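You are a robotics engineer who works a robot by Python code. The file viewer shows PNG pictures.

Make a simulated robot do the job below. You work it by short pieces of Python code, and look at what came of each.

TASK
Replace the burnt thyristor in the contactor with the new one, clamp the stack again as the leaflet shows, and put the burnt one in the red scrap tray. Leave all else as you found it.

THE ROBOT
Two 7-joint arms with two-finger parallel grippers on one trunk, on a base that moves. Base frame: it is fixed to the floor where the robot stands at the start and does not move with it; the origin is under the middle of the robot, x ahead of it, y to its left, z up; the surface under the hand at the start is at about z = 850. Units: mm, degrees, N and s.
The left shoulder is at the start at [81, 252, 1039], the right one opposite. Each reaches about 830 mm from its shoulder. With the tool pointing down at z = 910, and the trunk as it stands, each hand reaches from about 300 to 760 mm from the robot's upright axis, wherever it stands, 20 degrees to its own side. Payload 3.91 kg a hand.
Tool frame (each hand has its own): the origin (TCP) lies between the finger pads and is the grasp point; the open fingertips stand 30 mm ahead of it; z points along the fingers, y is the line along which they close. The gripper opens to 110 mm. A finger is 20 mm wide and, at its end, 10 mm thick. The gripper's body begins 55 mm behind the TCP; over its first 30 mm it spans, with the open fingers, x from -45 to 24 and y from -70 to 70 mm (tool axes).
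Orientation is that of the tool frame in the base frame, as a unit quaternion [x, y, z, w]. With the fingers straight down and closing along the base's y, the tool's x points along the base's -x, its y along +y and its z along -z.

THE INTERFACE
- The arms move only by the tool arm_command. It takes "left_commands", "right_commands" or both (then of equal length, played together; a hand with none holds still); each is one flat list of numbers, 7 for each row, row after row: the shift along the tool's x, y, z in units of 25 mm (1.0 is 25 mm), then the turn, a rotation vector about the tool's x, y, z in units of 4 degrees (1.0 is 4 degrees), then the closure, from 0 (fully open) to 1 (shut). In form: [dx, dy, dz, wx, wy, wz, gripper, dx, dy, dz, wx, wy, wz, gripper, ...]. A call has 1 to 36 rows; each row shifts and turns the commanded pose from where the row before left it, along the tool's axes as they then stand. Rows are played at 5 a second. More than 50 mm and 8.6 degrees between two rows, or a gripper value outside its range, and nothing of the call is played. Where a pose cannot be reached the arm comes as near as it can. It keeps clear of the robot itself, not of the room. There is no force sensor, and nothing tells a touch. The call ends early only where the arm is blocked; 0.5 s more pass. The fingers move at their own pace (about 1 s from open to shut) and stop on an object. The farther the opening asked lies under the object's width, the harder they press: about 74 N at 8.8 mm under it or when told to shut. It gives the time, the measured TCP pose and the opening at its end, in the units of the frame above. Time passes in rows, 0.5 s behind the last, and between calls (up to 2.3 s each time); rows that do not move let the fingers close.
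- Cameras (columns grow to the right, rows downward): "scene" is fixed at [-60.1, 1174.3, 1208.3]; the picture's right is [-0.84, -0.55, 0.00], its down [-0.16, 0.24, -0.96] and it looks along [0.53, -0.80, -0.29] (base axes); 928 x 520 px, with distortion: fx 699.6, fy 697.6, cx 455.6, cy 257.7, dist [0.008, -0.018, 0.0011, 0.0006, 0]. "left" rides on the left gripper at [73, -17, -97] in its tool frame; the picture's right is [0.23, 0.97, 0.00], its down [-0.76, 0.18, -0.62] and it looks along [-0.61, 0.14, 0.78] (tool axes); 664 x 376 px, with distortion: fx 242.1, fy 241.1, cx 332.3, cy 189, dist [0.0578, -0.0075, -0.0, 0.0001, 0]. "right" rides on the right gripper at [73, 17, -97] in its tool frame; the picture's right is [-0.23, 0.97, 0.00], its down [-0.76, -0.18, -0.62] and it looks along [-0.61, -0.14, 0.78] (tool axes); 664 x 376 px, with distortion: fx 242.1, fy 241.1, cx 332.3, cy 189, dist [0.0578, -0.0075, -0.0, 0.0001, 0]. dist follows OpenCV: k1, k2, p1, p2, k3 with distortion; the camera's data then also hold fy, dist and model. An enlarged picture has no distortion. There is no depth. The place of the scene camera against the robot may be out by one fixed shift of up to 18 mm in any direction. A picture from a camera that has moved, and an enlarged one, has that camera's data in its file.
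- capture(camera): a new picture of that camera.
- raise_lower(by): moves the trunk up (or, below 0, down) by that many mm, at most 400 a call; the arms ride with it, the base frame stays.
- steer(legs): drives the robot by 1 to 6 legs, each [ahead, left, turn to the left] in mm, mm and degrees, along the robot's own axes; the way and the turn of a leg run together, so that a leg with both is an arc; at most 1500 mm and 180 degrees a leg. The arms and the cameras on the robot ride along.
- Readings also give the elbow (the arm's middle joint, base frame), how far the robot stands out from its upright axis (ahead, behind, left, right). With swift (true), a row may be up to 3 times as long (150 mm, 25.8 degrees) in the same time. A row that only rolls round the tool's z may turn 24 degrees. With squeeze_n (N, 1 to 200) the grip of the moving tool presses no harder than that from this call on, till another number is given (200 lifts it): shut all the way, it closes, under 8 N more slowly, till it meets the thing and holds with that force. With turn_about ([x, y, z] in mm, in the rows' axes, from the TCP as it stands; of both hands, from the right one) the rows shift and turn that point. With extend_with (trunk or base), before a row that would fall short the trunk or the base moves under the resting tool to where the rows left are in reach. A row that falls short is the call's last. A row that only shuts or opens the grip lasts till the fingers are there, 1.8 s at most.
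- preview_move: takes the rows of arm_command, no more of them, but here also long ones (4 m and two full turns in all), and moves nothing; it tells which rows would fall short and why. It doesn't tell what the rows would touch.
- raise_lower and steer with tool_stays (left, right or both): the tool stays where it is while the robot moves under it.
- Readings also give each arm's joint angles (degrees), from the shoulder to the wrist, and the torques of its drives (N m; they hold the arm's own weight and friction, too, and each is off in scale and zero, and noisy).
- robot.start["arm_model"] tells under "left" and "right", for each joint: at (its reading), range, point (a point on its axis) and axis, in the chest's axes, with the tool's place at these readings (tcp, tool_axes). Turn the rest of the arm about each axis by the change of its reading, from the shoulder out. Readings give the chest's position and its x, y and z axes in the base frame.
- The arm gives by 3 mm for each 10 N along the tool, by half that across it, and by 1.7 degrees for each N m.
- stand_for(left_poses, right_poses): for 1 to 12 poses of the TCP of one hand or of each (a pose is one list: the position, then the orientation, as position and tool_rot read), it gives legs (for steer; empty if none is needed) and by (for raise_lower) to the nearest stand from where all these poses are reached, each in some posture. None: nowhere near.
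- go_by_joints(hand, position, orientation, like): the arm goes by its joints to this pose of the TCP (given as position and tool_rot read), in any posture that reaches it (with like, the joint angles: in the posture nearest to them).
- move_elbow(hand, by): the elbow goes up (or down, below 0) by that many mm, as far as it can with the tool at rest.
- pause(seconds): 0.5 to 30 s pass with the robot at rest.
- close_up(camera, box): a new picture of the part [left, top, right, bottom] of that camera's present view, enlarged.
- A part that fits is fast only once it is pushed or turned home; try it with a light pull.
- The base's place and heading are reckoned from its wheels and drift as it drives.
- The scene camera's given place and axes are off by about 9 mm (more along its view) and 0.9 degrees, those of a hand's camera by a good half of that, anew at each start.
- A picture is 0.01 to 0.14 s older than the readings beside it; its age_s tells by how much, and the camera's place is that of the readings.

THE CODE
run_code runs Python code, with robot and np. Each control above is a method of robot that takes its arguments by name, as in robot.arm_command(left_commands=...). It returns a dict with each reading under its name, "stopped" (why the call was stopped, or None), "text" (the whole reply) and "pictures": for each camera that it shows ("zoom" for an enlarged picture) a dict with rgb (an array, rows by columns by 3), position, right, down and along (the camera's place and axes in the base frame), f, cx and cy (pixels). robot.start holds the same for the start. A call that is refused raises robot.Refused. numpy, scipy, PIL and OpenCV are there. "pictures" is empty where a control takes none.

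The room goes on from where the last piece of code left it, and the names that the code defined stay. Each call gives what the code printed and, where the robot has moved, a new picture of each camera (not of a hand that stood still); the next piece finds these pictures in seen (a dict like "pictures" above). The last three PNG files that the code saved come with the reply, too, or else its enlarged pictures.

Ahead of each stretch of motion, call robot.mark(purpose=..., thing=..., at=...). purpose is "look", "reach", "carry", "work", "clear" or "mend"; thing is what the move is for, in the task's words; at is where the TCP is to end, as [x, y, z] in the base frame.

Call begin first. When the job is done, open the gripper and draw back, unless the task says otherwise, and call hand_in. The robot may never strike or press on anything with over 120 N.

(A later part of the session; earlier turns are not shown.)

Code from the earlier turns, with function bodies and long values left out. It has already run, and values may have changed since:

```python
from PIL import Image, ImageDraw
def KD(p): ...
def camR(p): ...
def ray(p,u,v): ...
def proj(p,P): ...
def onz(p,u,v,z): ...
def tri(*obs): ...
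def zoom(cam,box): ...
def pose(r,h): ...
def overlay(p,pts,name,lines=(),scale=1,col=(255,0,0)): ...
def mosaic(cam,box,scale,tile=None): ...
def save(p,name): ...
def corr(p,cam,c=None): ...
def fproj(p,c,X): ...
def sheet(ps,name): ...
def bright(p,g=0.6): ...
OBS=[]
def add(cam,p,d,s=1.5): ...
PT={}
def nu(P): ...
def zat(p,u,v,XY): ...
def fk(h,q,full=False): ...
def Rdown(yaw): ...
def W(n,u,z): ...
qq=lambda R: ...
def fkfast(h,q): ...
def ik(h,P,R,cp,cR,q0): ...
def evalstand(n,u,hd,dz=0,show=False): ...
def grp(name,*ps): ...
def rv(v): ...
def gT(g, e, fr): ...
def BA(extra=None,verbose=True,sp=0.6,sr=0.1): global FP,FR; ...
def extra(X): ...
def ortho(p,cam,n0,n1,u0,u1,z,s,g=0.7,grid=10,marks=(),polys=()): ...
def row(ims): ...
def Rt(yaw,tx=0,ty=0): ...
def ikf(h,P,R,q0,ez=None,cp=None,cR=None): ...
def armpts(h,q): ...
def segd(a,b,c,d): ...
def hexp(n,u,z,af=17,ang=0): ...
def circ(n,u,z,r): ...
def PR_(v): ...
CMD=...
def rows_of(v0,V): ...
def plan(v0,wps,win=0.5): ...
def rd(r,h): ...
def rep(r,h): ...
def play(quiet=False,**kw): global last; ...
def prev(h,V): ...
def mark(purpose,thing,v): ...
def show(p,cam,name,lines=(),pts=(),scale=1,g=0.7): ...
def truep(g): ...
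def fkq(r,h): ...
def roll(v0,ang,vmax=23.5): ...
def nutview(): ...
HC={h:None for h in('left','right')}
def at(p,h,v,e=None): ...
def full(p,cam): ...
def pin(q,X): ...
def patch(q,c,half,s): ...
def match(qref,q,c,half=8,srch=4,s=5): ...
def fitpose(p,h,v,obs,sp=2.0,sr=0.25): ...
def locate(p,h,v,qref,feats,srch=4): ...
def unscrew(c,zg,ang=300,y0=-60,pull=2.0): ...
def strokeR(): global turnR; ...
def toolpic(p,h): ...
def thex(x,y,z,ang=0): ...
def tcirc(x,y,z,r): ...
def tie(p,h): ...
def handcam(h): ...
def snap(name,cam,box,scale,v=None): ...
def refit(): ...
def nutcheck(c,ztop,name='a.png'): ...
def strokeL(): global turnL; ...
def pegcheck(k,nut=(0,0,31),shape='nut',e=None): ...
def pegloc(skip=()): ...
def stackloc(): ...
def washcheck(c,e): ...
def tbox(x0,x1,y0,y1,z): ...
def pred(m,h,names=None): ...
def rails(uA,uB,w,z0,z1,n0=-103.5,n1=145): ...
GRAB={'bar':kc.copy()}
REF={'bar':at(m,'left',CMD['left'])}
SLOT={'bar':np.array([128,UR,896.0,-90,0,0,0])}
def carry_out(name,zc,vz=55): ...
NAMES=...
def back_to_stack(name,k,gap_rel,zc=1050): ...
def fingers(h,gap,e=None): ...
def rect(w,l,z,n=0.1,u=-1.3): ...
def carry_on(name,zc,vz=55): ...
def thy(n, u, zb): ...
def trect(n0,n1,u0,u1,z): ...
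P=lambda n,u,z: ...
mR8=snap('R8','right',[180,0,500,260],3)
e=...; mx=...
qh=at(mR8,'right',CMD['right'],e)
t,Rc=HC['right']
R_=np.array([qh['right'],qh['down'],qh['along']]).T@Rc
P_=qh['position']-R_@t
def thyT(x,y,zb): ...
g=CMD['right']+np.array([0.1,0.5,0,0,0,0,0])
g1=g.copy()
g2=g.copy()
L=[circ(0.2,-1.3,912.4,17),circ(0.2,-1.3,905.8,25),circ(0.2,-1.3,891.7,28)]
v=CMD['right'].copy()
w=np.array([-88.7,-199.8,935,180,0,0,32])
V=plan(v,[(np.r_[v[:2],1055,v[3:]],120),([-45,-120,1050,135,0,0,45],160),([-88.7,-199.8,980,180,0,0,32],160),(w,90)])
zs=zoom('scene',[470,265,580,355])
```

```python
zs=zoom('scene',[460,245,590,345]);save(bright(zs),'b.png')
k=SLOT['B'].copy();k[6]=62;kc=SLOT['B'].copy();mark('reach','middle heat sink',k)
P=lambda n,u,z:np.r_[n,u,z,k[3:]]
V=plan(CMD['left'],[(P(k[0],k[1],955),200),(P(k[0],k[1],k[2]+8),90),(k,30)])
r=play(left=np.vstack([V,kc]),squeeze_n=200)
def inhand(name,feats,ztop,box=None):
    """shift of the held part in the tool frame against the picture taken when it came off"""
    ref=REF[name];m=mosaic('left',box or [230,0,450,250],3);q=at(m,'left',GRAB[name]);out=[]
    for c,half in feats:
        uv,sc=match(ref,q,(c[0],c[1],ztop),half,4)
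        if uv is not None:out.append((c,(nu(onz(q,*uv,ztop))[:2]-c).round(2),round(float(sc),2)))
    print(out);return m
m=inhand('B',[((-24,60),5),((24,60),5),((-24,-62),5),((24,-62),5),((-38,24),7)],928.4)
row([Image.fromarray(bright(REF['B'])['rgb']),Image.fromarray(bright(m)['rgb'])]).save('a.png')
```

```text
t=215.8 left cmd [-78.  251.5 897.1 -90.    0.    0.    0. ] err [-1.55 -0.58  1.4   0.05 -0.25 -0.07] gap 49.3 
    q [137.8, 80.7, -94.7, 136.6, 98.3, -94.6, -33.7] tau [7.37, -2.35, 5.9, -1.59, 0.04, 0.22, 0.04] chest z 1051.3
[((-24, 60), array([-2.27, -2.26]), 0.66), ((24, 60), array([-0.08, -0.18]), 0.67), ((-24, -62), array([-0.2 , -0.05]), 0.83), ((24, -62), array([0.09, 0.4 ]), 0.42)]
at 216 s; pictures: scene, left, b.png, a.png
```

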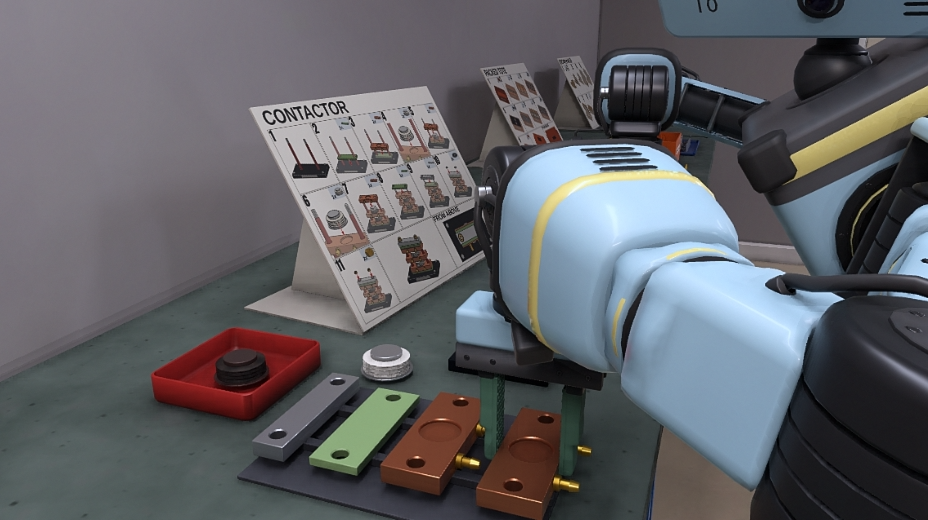

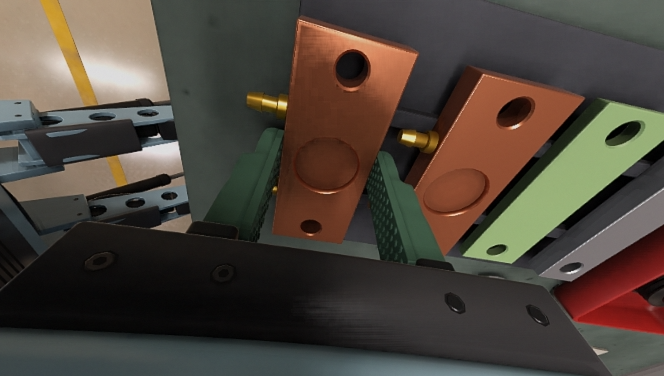

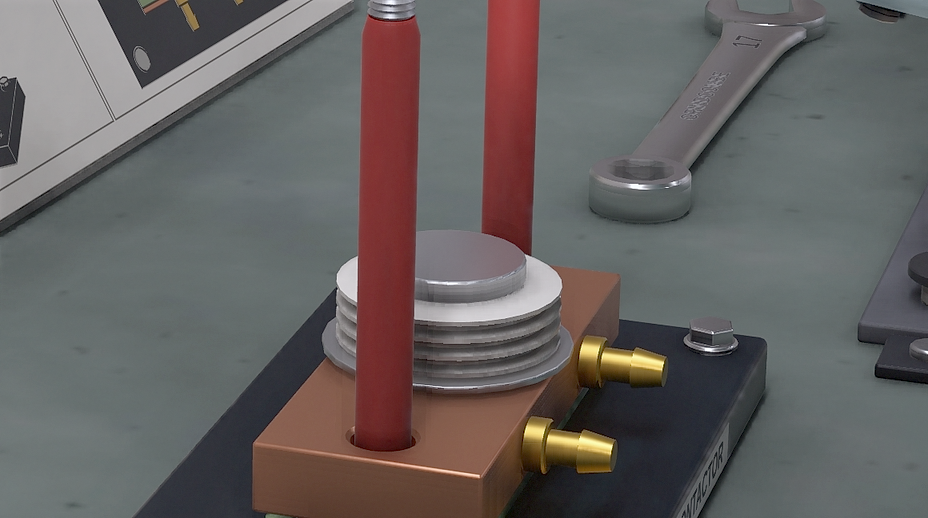

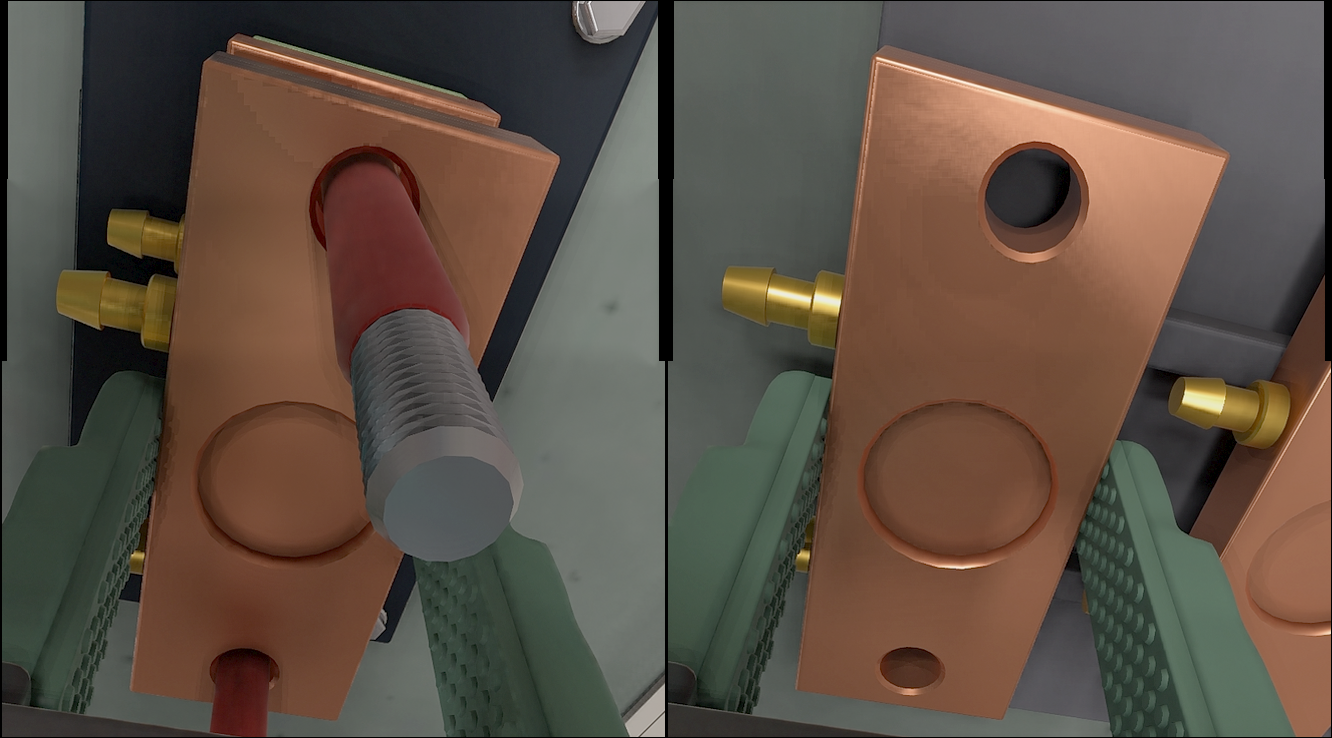

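```python
g=GRAB['B'].copy();g[1]-=0.4;mark('carry','middle heat sink',g);s=CMD['left'].copy();P=lambda n,u,z:np.r_[n,u,z,s[3:]]
V=plan(s,[(P(s[0],s[1],s[2]+4),20),(P(s[0],s[1],s[2]+45),90),(P(-50,235,985),140),(P(-5,165,1062),160),(P(g[0],g[1],1062),150),(P(g[0],g[1],1043),50)]);print(V[:,:3])
r=play(left=V)
def rodcheck(name,zb):
    m=mosaic('left',[230,0,450,250],3);v=CMD['left'];d=v[:3]-GRAB[name][:3]
    L=[circ(0.04,48.85,1003.3,3.8),circ(0.14,-51.4,1003.3,3.8),circ(0.04,48.85,zb+d[2],7),circ(0.14,-51.4,zb+d[2],7)]
    show(at(m,'left',v),'left','a.png',L,scale=1.3);show(zoom('scene',[470,170,580,260]),'scene','b.png',L+[rect(50,124,zb+d[2])],scale=1.3)
rodcheck('B',912.4)
```

```text
[[ -78.    251.5   897.93]
 [ -78.    251.5   902.99]
 [ -78.    251.5   914.51]
 [ -76.64  250.7   931.5 ]
 [ -70.18  246.89  951.04]
 [ -58.58  238.78  972.1 ]
 [ -45.17  225.27  993.68]
 [ -32.44  207.68 1015.05]
 [ -20.04  188.3  1036.26]
 [ -10.31  166.59 1052.51]
 [  -4.85  141.15 1060.82]
 [  -3.23  112.35 1062.  ]
 [  -2.24   82.99 1062.  ]
 [  -1.26   53.63 1062.  ]
 [  -0.33   25.97 1061.44]
 [   0.27    8.2  1057.57]
 [   0.5     1.38 1050.75]
 [   0.5     1.3  1045.06]
 [   0.5     1.3  1043.  ]]
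t=220.2 left cmd [   0.5    1.3 1043.   -90.     0.     0.     0. ] err [-0.15 -0.74  0.    0.    0.    0.09] gap 49.3 
    q [152.2, 27.8, -90.0, 105.0, 118.0, -96.1, -11.2] tau [15.78, 0.27, 8.84, -4.58, -0.04, 0.14, 0.08] chest z 1051.2
at 220 s; pictures: scene, left, a.png, b.png
```

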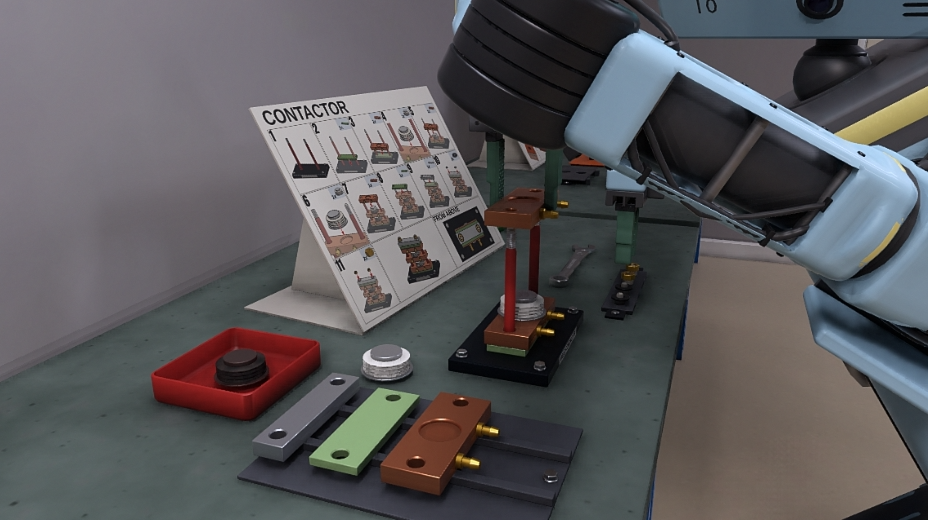

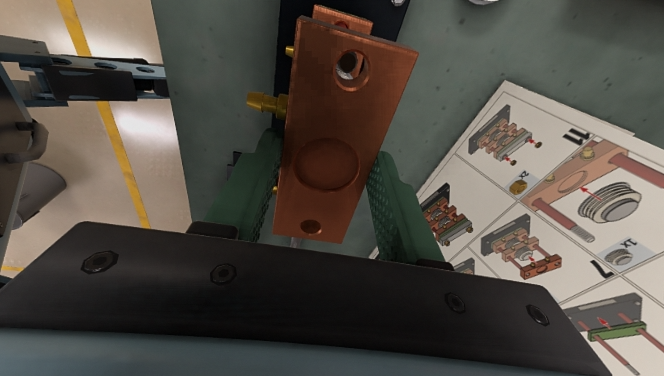

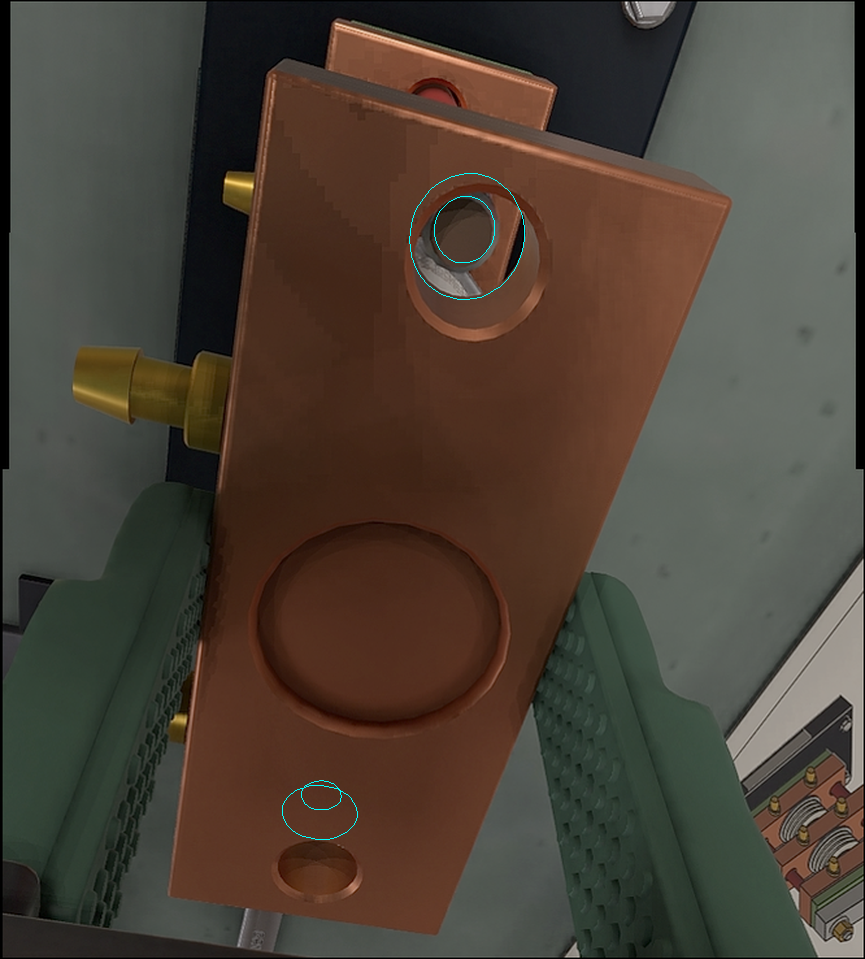

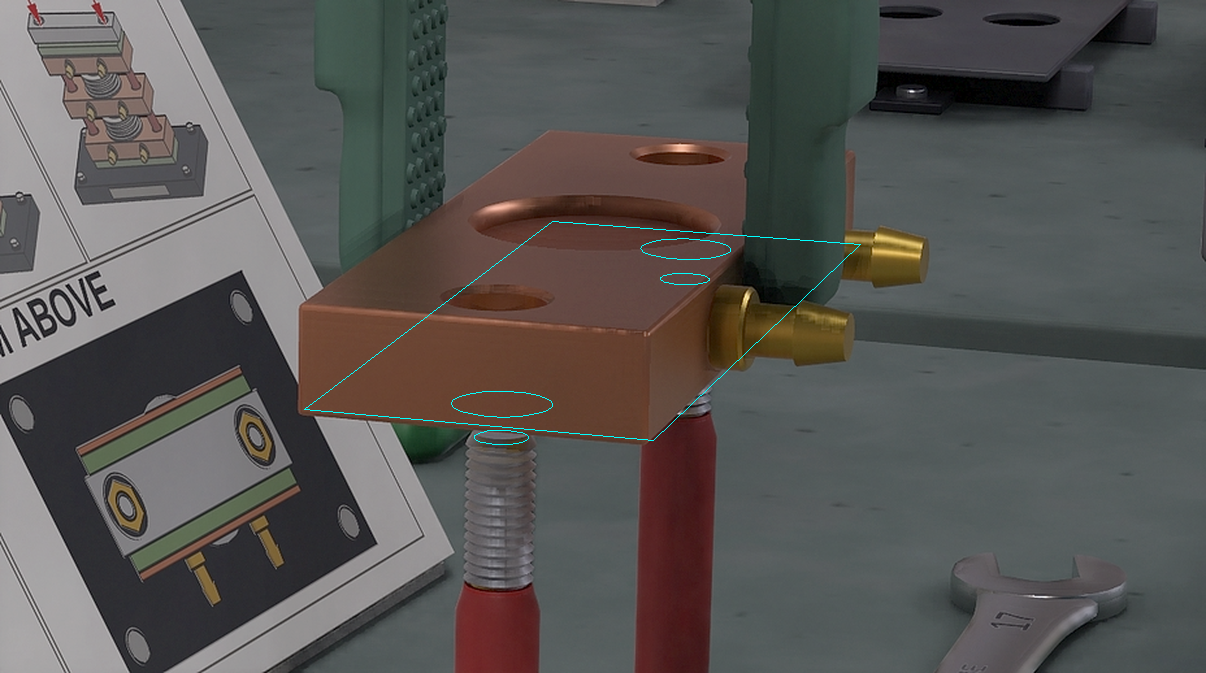

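```python
s=CMD['left'].copy();P=lambda z,dn=-0.4:np.r_[s[0]+dn,s[1],z,s[3:]]
V=plan(s,[(P(1032),25),(P(953,-0.2),60),(P(946.5,-0.2),15)],0.4)
r=play(left=V)
zs=zoom('scene',[460,245,590,345]);save(bright(zs),'b.png')
```

```text
t=223.0 left cmd [  0.3   1.3 946.5 -90.    0.    0.    0. ] err [0.29 1.77 2.   0.   0.   0.  ] gap 49.3 
    q [145.4, 29.3, -96.6, 112.8, 109.0, -86.7, -8.0] tau [15.44, 0.75, 8.57, -3.28, -0.21, 0.17, 0.06] chest z 1047.6
at 223 s; pictures: scene, left, b.png
```

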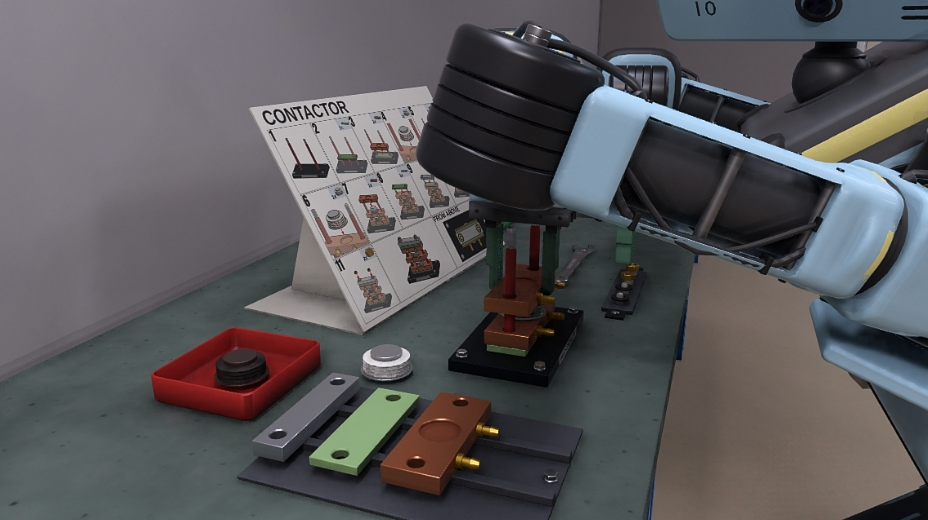

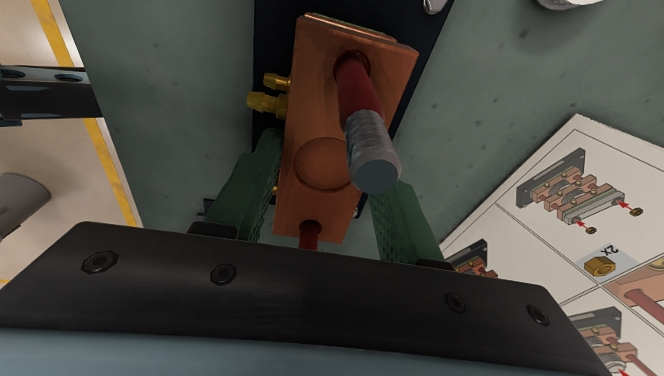

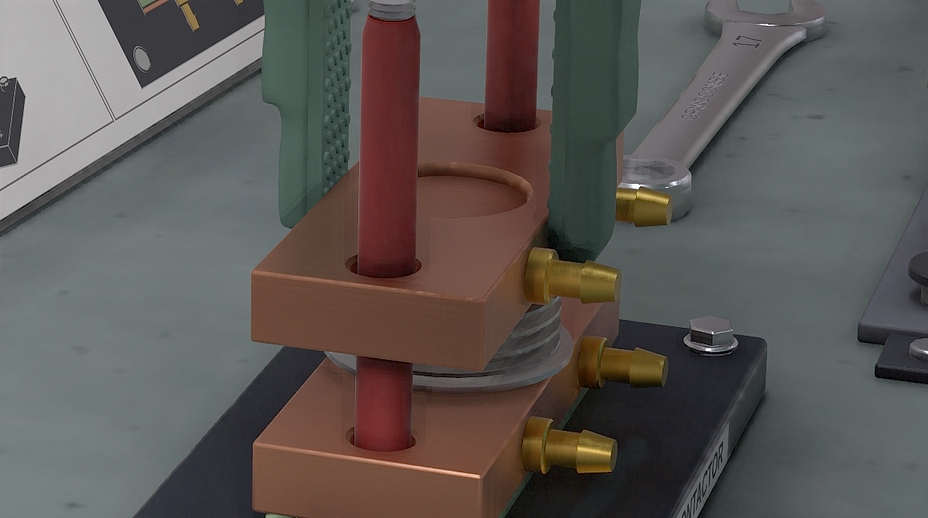

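```python
v=CMD['left'].copy();v[6]=64;mark('clear','middle heat sink',v[:3]+np.array([0,0,38]))
play(left=[v],quiet=True)
k=SLOT['good'].copy();k[6]=64;kc=SLOT['good'].copy();mark('reach','good thyristor',k)
P=lambda n,u,z:np.r_[n,u,z,k[3:]]
V=plan(v,[(P(v[0],v[1],988),80),(P(92,6,988),150),(P(115,120,955),160),(P(115,120,897),100),(k,30)]);print(V[:,:3])
r=play(left=np.vstack([V,kc]),squeeze_n=50)
m=mosaic('left',[230,0,450,250],3)
q=toolpic(m,'left');q0_=toolpic(REF['good'],'left');L=thyT(0,0,38.3)
row([overlay(bright(q0_),[],None,lines=L,scale=1.3).crop((100,330,700,830)),overlay(bright(q),[],None,lines=L,scale=1.3).crop((100,330,700,830))]).save('a.png')
```

```text
[[  0.3    1.3  949.7 ]
 [  0.3    1.3  958.54]
 [  1.02   1.34 972.32]
 [ 10.22   1.81 982.81]
 [ 30.02   2.82 987.64]
 [ 58.06   4.43 987.95]
 [ 81.06  12.92 985.81]
 [ 95.65  31.5  980.6 ]
 [102.71  59.1  972.63]
 [108.5   87.77 964.08]
 [112.71 108.65 952.62]
 [114.78 118.89 937.19]
 [115.   120.   918.51]
 [115.   120.   902.98]
 [115.   120.   892.86]
 [115.   120.   889.  ]
 [115.   120.   887.8 ]]
t=228.6 left cmd [115.  120.  887.8 -90.    0.    0.    0. ] err [-0.9   1.48  0.5   0.    0.    0.  ] gap 49.4 
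    q [137.0, 39.5, -101.7, 95.8, 99.8, -85.8, -35.1] tau [16.2, -0.98, 7.43, -2.01, -0.02, 0.06, -0.05] chest z 1047.9
at 229 s; pictures: scene, left, a.png
```

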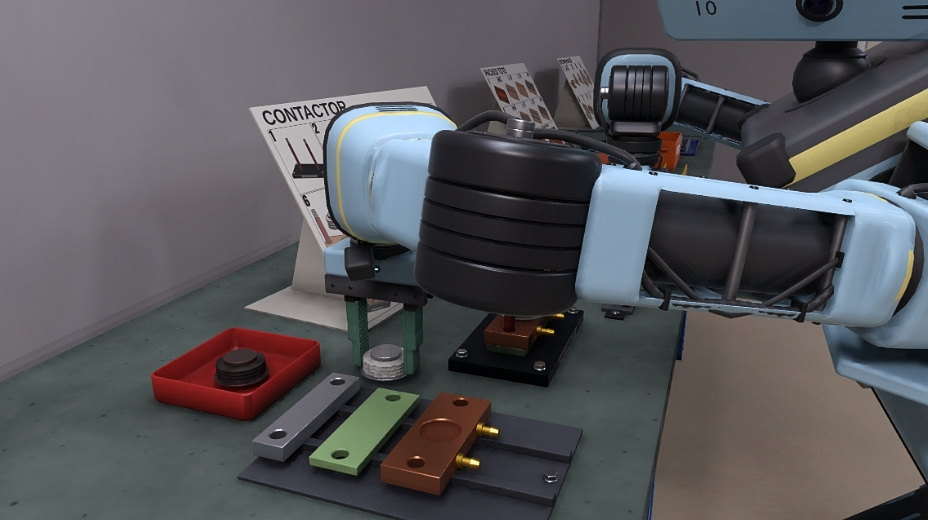

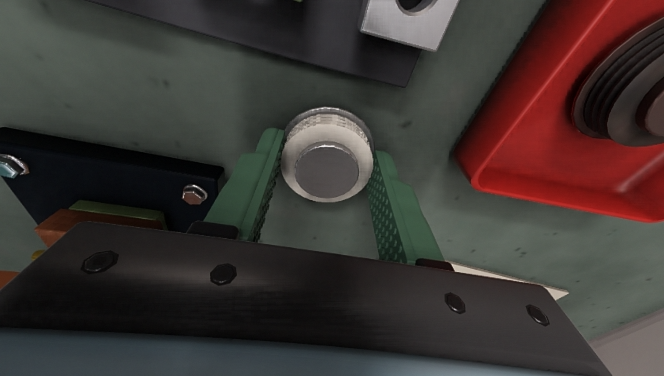

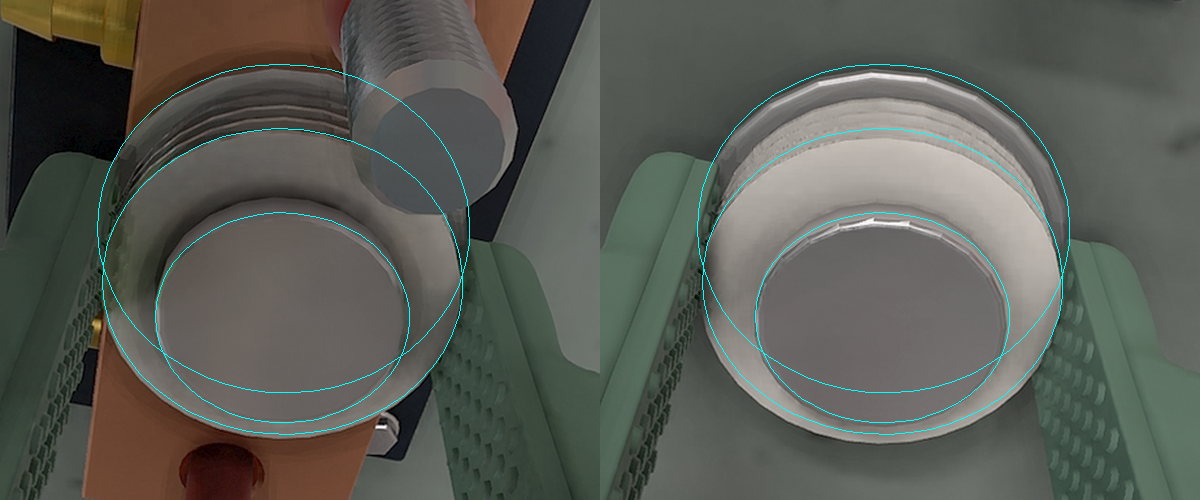

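```python
g=np.array([0.8,-0.5,962.3,-90,0,0,0]);mark('carry','good thyristor',g);s=CMD['left'].copy();P=lambda n,u,z:np.r_[n,u,z,s[3:]]
V=plan(s,[(P(115,120,892),25),(P(115,120,950),100),(P(92,6,992),150),(P(g[0],g[1],992),130),(P(g[0],g[1],974),50)]);print(V[:,:3])
r=play(left=V)
m=mosaic('left',[230,0,450,250],3);qh=at(m,'left',CMD['left']);P_,R_=PR_(CMD['left'])
L=[P_+c@R_.T for c in thyT(-0.9,0,38.0)]+[rect(50,124,928.4,0.5),circ(0.5,-1.3,928.4,19),circ(0.04,48.85,1003.3,3.8)]
show(qh,'left','a.png',L,scale=1.3);show(zoom('scene',[470,235,580,325]),'scene','b.png',L,scale=1.4)
```

```text
[[115.   120.   888.94]
 [115.   120.   895.68]
 [115.   120.   909.6 ]
 [114.94 119.69 928.48]
 [113.41 112.14 945.4 ]
 [109.85  94.47 958.73]
 [104.57  68.3  969.05]
 [ 99.1   41.2  979.03]
 [ 89.6   19.21 987.  ]
 [ 72.66   6.65 991.24]
 [ 48.76   2.92 992.  ]
 [ 24.3    1.18 991.63]
 [  7.93   0.01 988.15]
 [  1.04  -0.48 981.7 ]
 [  0.8   -0.5  976.07]
 [  0.8   -0.5  974.  ]]
t=232.3 left cmd [  0.8  -0.5 974.  -90.    0.    0.    0. ] err [-0.93 -0.68  0.7   0.    0.    0.  ] gap 49.4 
    q [147.2, 28.8, -94.6, 111.1, 111.6, -89.1, -8.6] tau [14.61, -0.16, 7.64, -3.59, -0.11, 0.17, 0.08] chest z 1048.8
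at 232 s; pictures: scene, left, a.png, b.png
```

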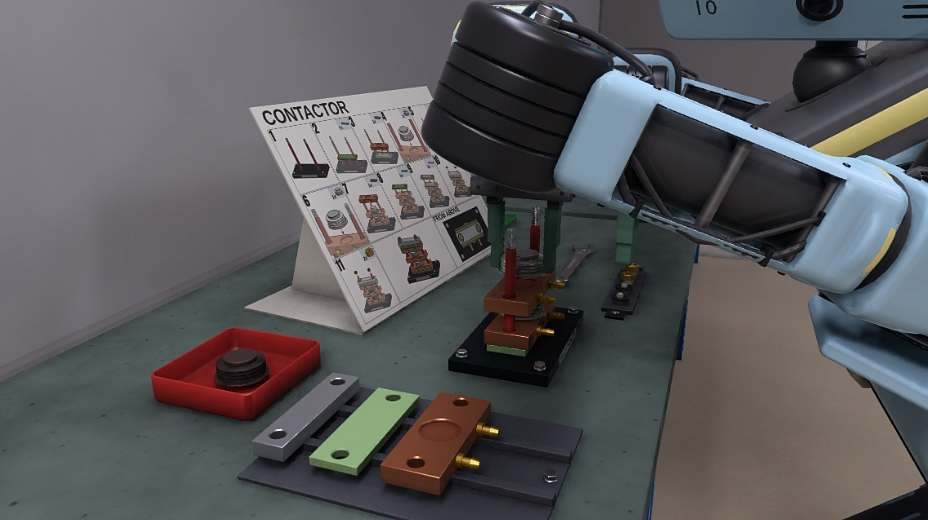

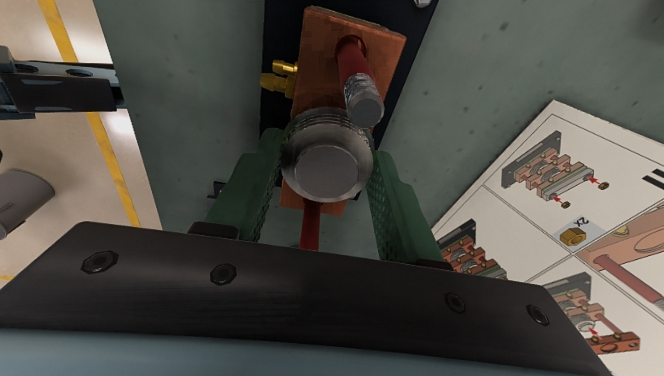

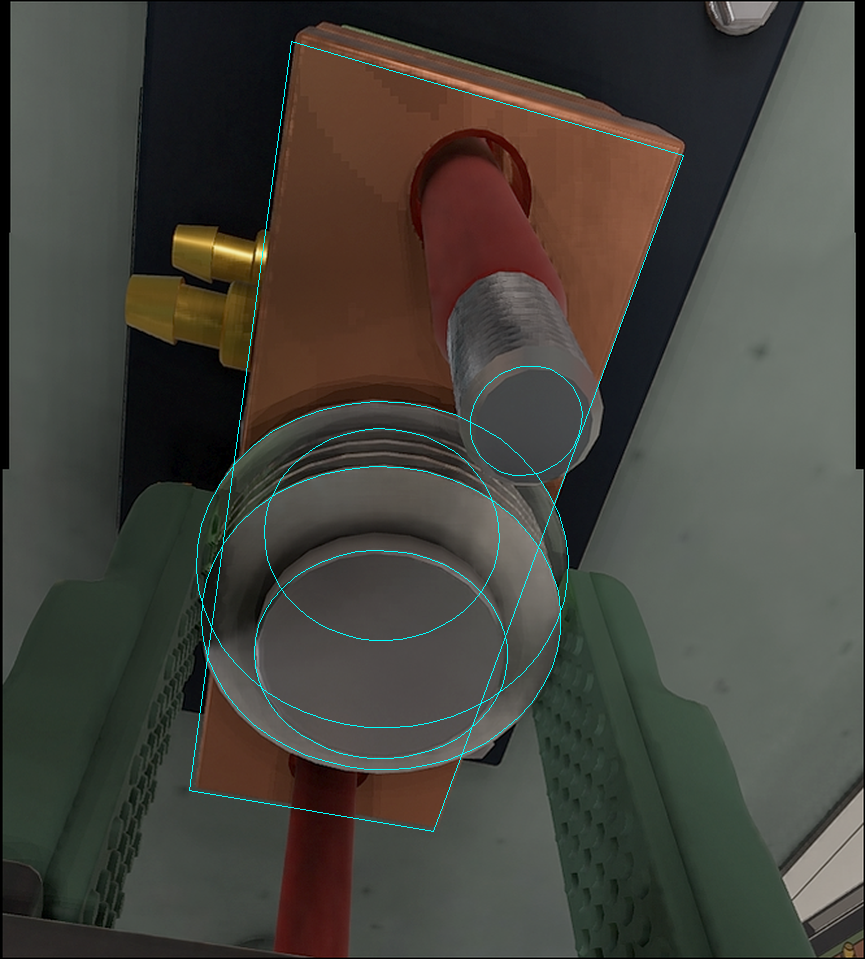

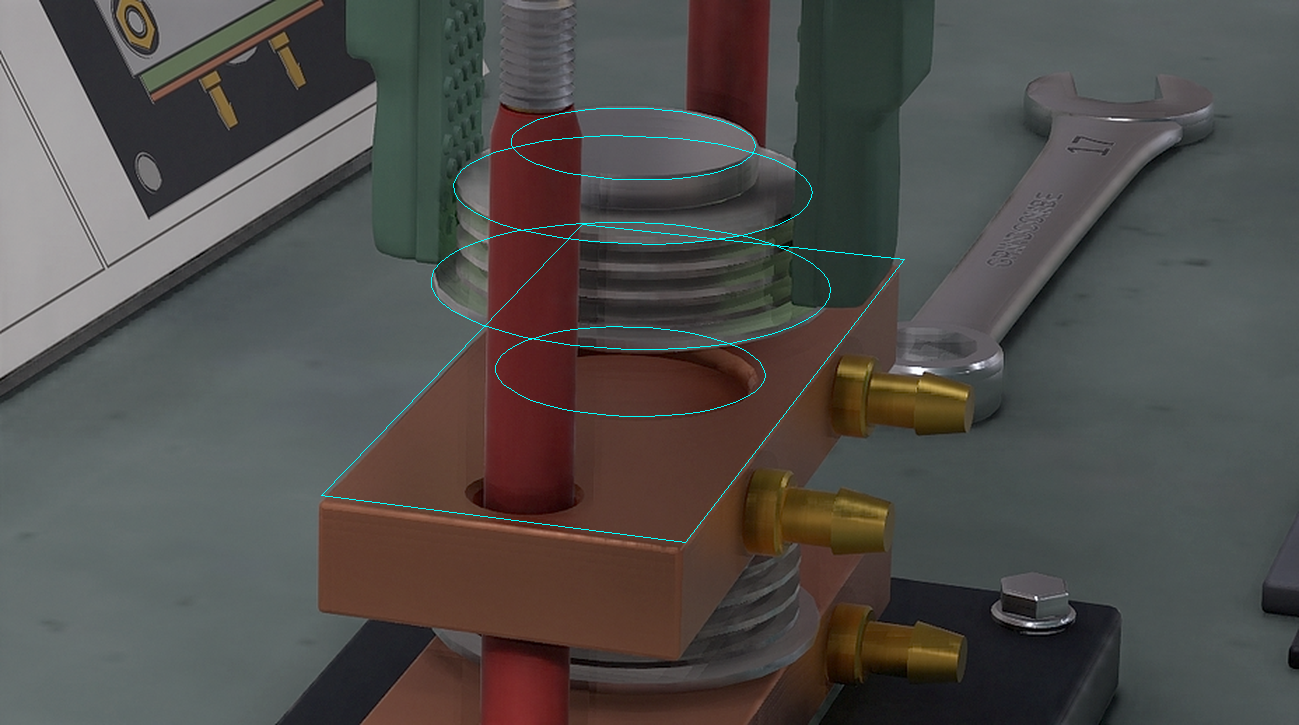

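```python
g=CMD['left']+np.array([0.3,0.3,0,0,0,0,0]);g1=g.copy();g1[2]=968;g2=g.copy();g2[2]=961.6
r=play(left=plan(CMD['left'],[(g1,25),(g2,12)],0.3))
zs=zoom('scene',[470,225,580,315]);L=[circ(0.7,-1.0,951.2,17),circ(0.7,-1.0,944.6,25),circ(0.7,-1.0,930.5,28)];show(zs,'scene','b.png',L,scale=1.5)
```

```text
t=233.5 left cmd [  1.1  -0.2 961.6 -90.    0.    0.    0. ] err [0.56 0.17 1.2  0.   0.   0.  ] gap 49.4 
    q [146.0, 29.1, -95.1, 111.8, 110.2, -88.3, -8.4] tau [13.42, -0.09, 6.56, -3.3, -0.16, 0.07, 0.0] chest z 1048.8
at 234 s; pictures: scene, left, b.png
```

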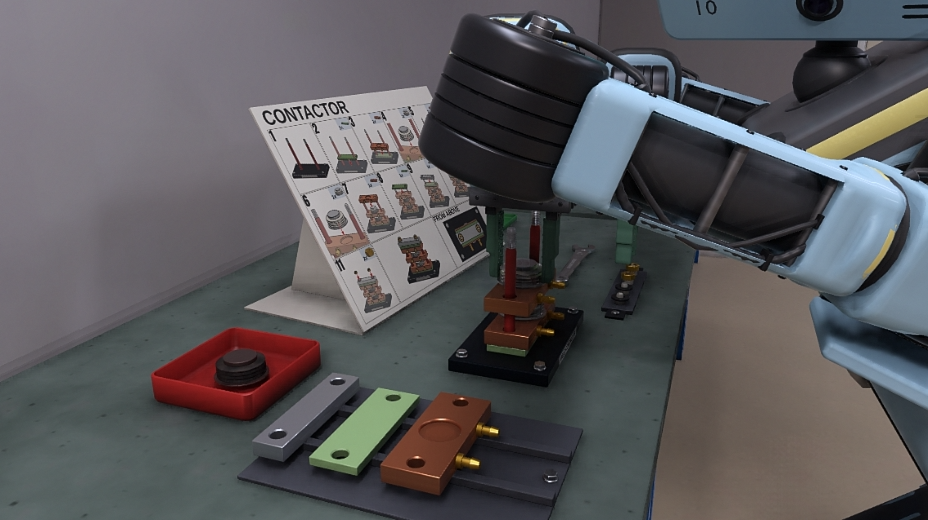

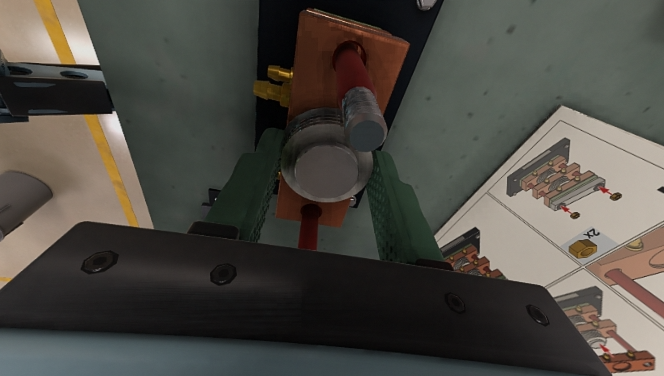

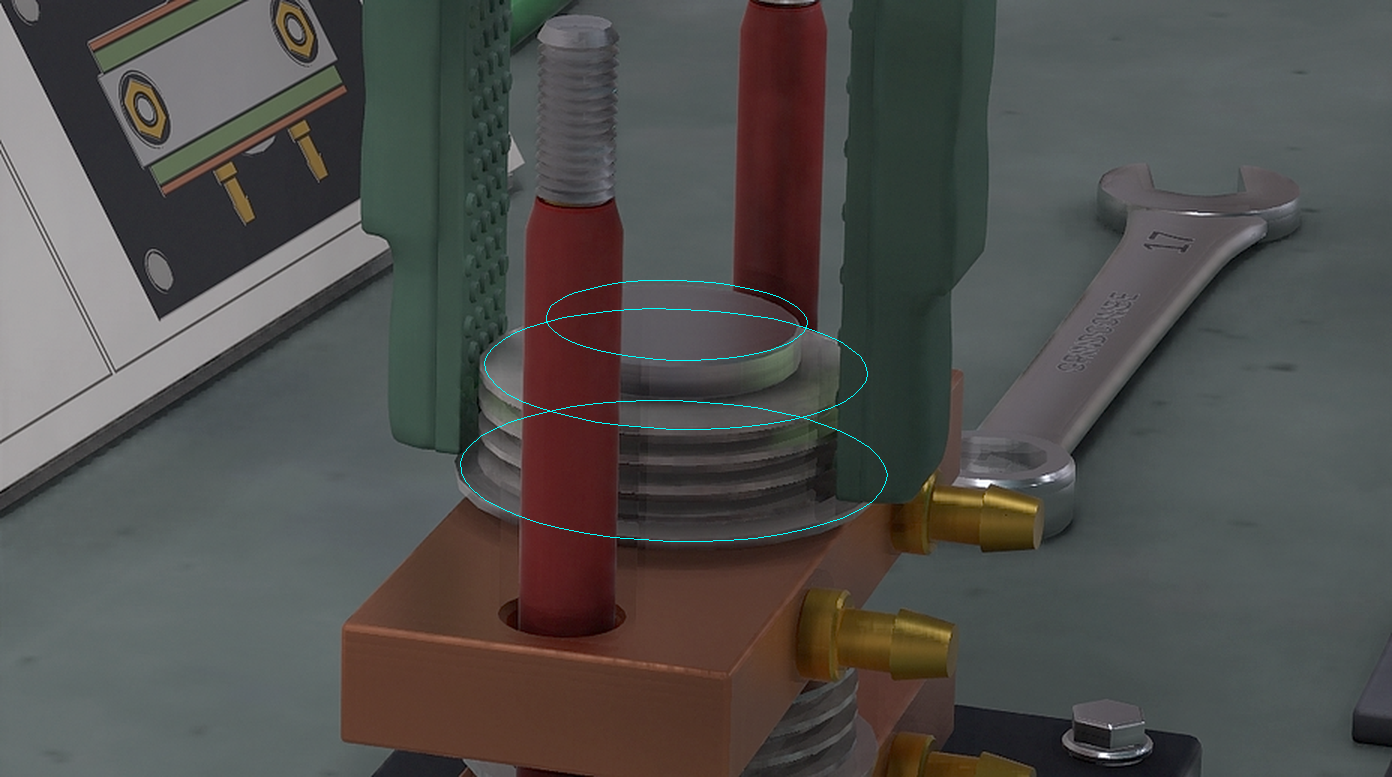

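```python
def fetch(name,rel,gap,prevname,zc=1050):
    v=CMD['left'].copy();v[6]=rel;mark('clear',NAMES[prevname],np.r_[v[:2],zc])
    play(left=[v],quiet=True,squeeze_n=200)
    k=SLOT[name].copy();k[6]=gap;kc=SLOT[name].copy();mark('reach',NAMES[name],k)
    P=lambda n,u,z,g=gap:np.r_[n,u,z,k[3:6],g]
    V=plan(v,[(P(v[0],v[1],zc,rel),110),(P(k[0]*0.5,125,zc-3),190),(P(k[0],k[1],k[2]+55),190),(P(k[0],k[1],k[2]+8),100),(k,30)])
    return play(left=np.vstack([V,kc]))
def carry_in(name,zc,zstop,du=0,dn=0):
    g=GRAB[name].copy();g[0]+=dn;g[1]+=du;mark('carry',NAMES[name],g);s=CMD['left'].copy();P=lambda n,u,z:np.r_[n,u,z,s[3:]]
    return plan(s,[(P(s[0],s[1],s[2]+4),20),(P(s[0],s[1],s[2]+50),90),(P(s[0]*0.5,165,zc),160),(P(g[0],g[1],zc),150),(P(g[0],g[1],zstop),50)])
r=fetch('A',64,62,'good',1055)
m=inhand('A',[((-24,60),5),((24,60),5),((-24,-62),5),((24,-62),5),((0,17),7),((0,-19),7)],967.4,[240,0,440,250])
row([Image.fromarray(bright(REF['A'])['rgb']),Image.fromarray(bright(m)['rgb'])]).save('a.png')
```

```text
t=238.9 left cmd [  1.  248.5 894.3 -90.    0.    0.    0. ] err [-0.96  2.33  0.3  -0.09 -0.07  0.  ] gap 49.5 
    q [138.7, 70.1, -99.6, 120.9, 96.8, -91.3, -39.5] tau [10.29, -2.62, 7.07, -0.69, -0.14, 0.18, 0.06] chest z 1051.5
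[((-24, 60), array([ 0.18, -1.03]), 0.34), ((24, 60), array([ 2.78, -1.45]), 0.21), ((24, -62), array([-3.33, -0.82]), 0.84), ((0, 17), array([ 0.16, -1.07]), 0.84), ((0, -19), array([ 0.46, -1.35]), 0.59)]
at 239 s; pictures: scene, left, a.png
```

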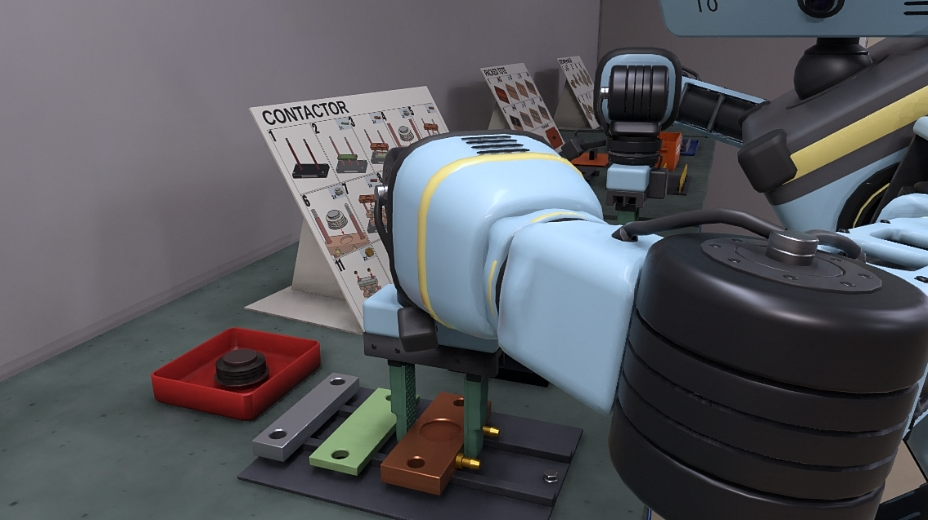

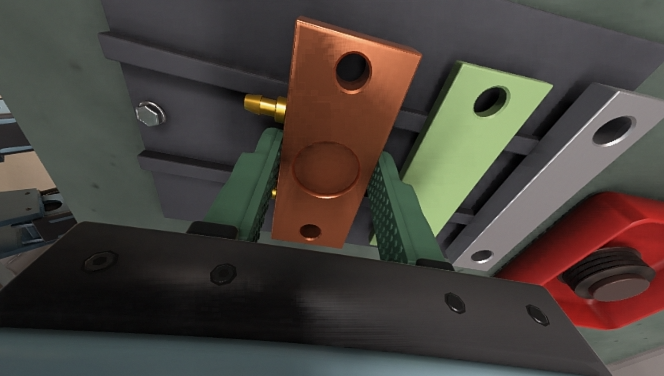

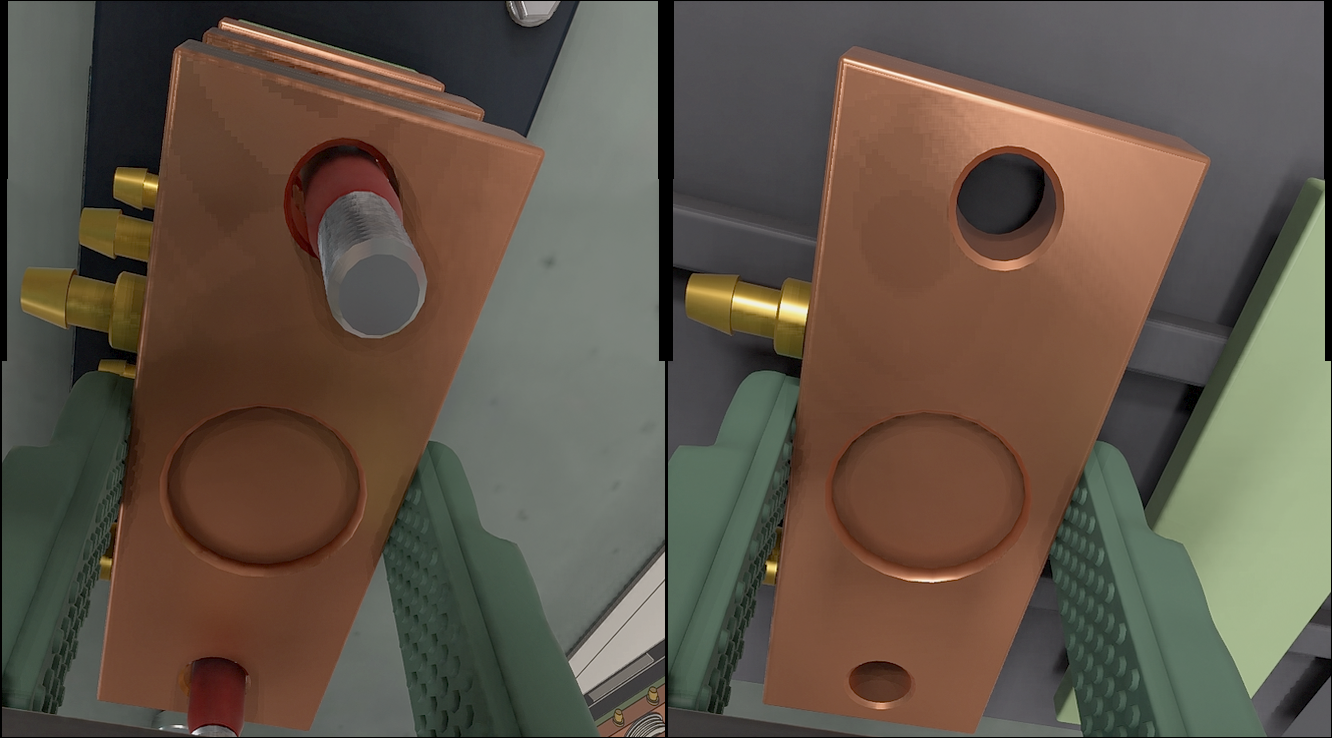

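```python
V=carry_in('A',1060,1039.5,du=0.9,dn=0.0)
r=play(left=V);rodcheck('A',951.4)
```

```text
t=243.0 left cmd [   0.3   -0.4 1039.5  -90.     0.     0.     0. ] err [-0.47  0.46 -0.2   0.    0.    0.  ] gap 49.5 
    q [151.7, 28.0, -90.3, 105.7, 117.5, -95.4, -11.0] tau [15.61, 0.87, 8.79, -4.52, -0.07, 0.2, -0.03] chest z 1051.9
at 243 s; pictures: scene, left, a.png, b.png
```

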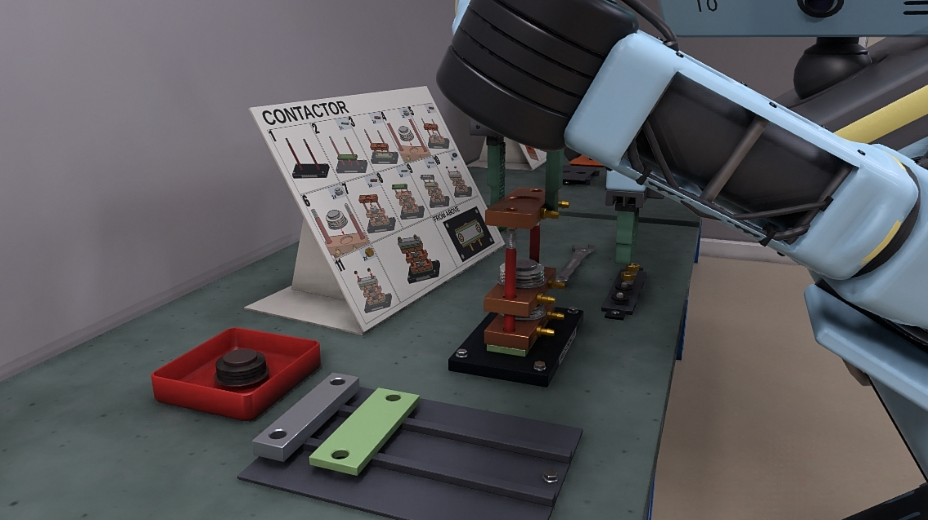

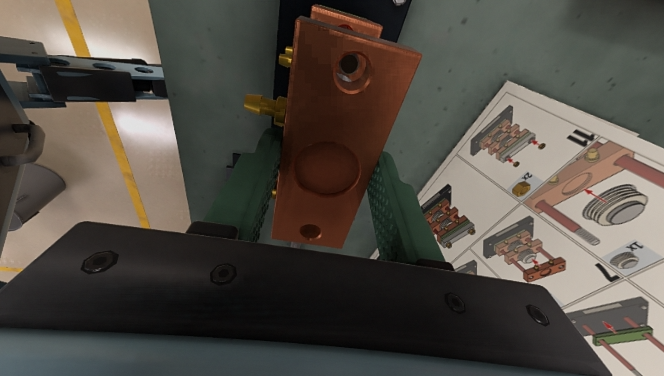

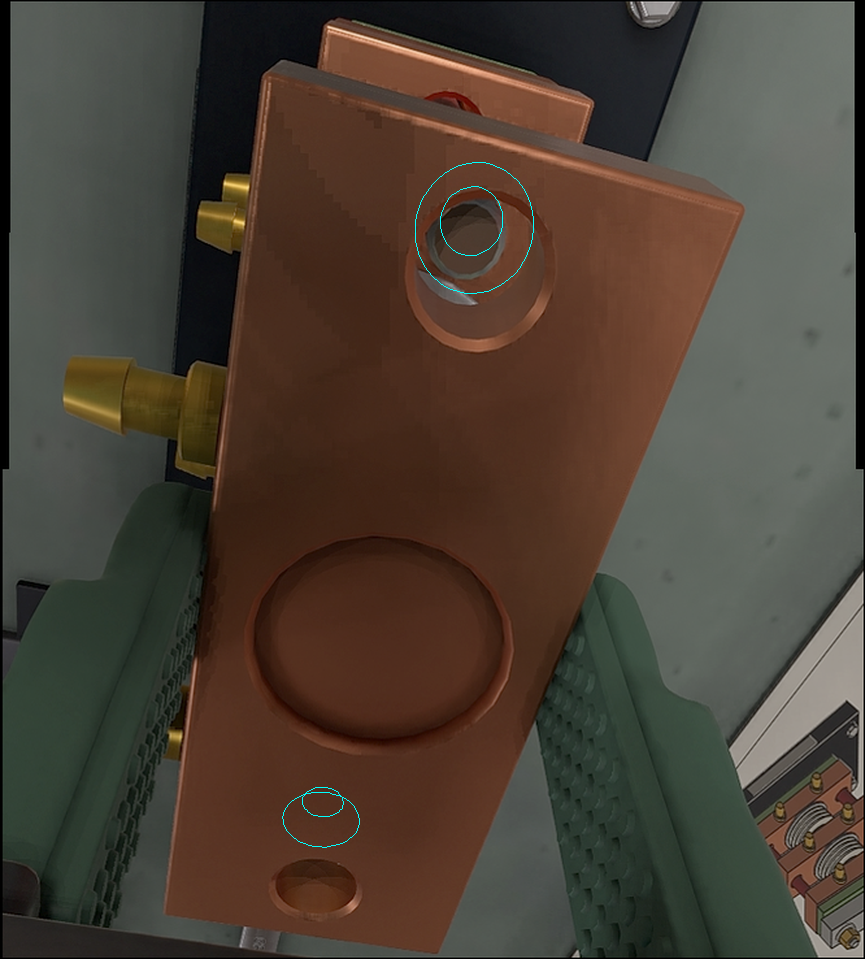

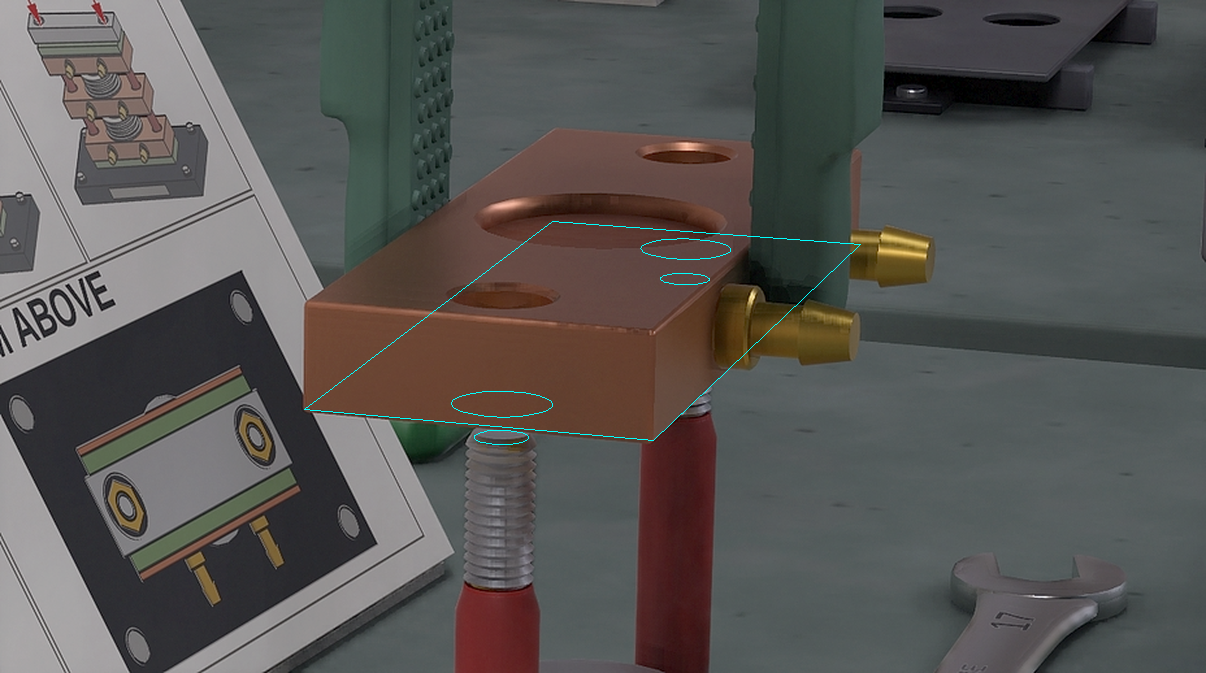

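```python
s=CMD['left'].copy();P=lambda z,dn=0.1:np.r_[s[0]+dn,s[1],z,s[3:]]
V=plan(s,[(P(1029),25),(P(988),55),(P(981.2),15)],0.4)
r=play(left=V)
zs=zoom('scene',[470,215,580,305]);save(bright(zs),'b.png')
m=mosaic('left',[240,0,440,250],3);save(bright(m),'a.png')
```

```text
t=245.3 left cmd [  0.4  -0.4 981.2 -90.    0.    0.    0. ] err [-1.76  0.62  0.4  -0.09 -0.07  0.  ] gap 49.5 
    q [148.1, 28.8, -94.6, 110.6, 112.6, -89.3, -9.1] tau [14.71, -0.15, 7.41, -3.34, -0.15, 0.14, 0.0] chest z 1050.2
at 245 s; pictures: scene, left, b.png, a.png
```

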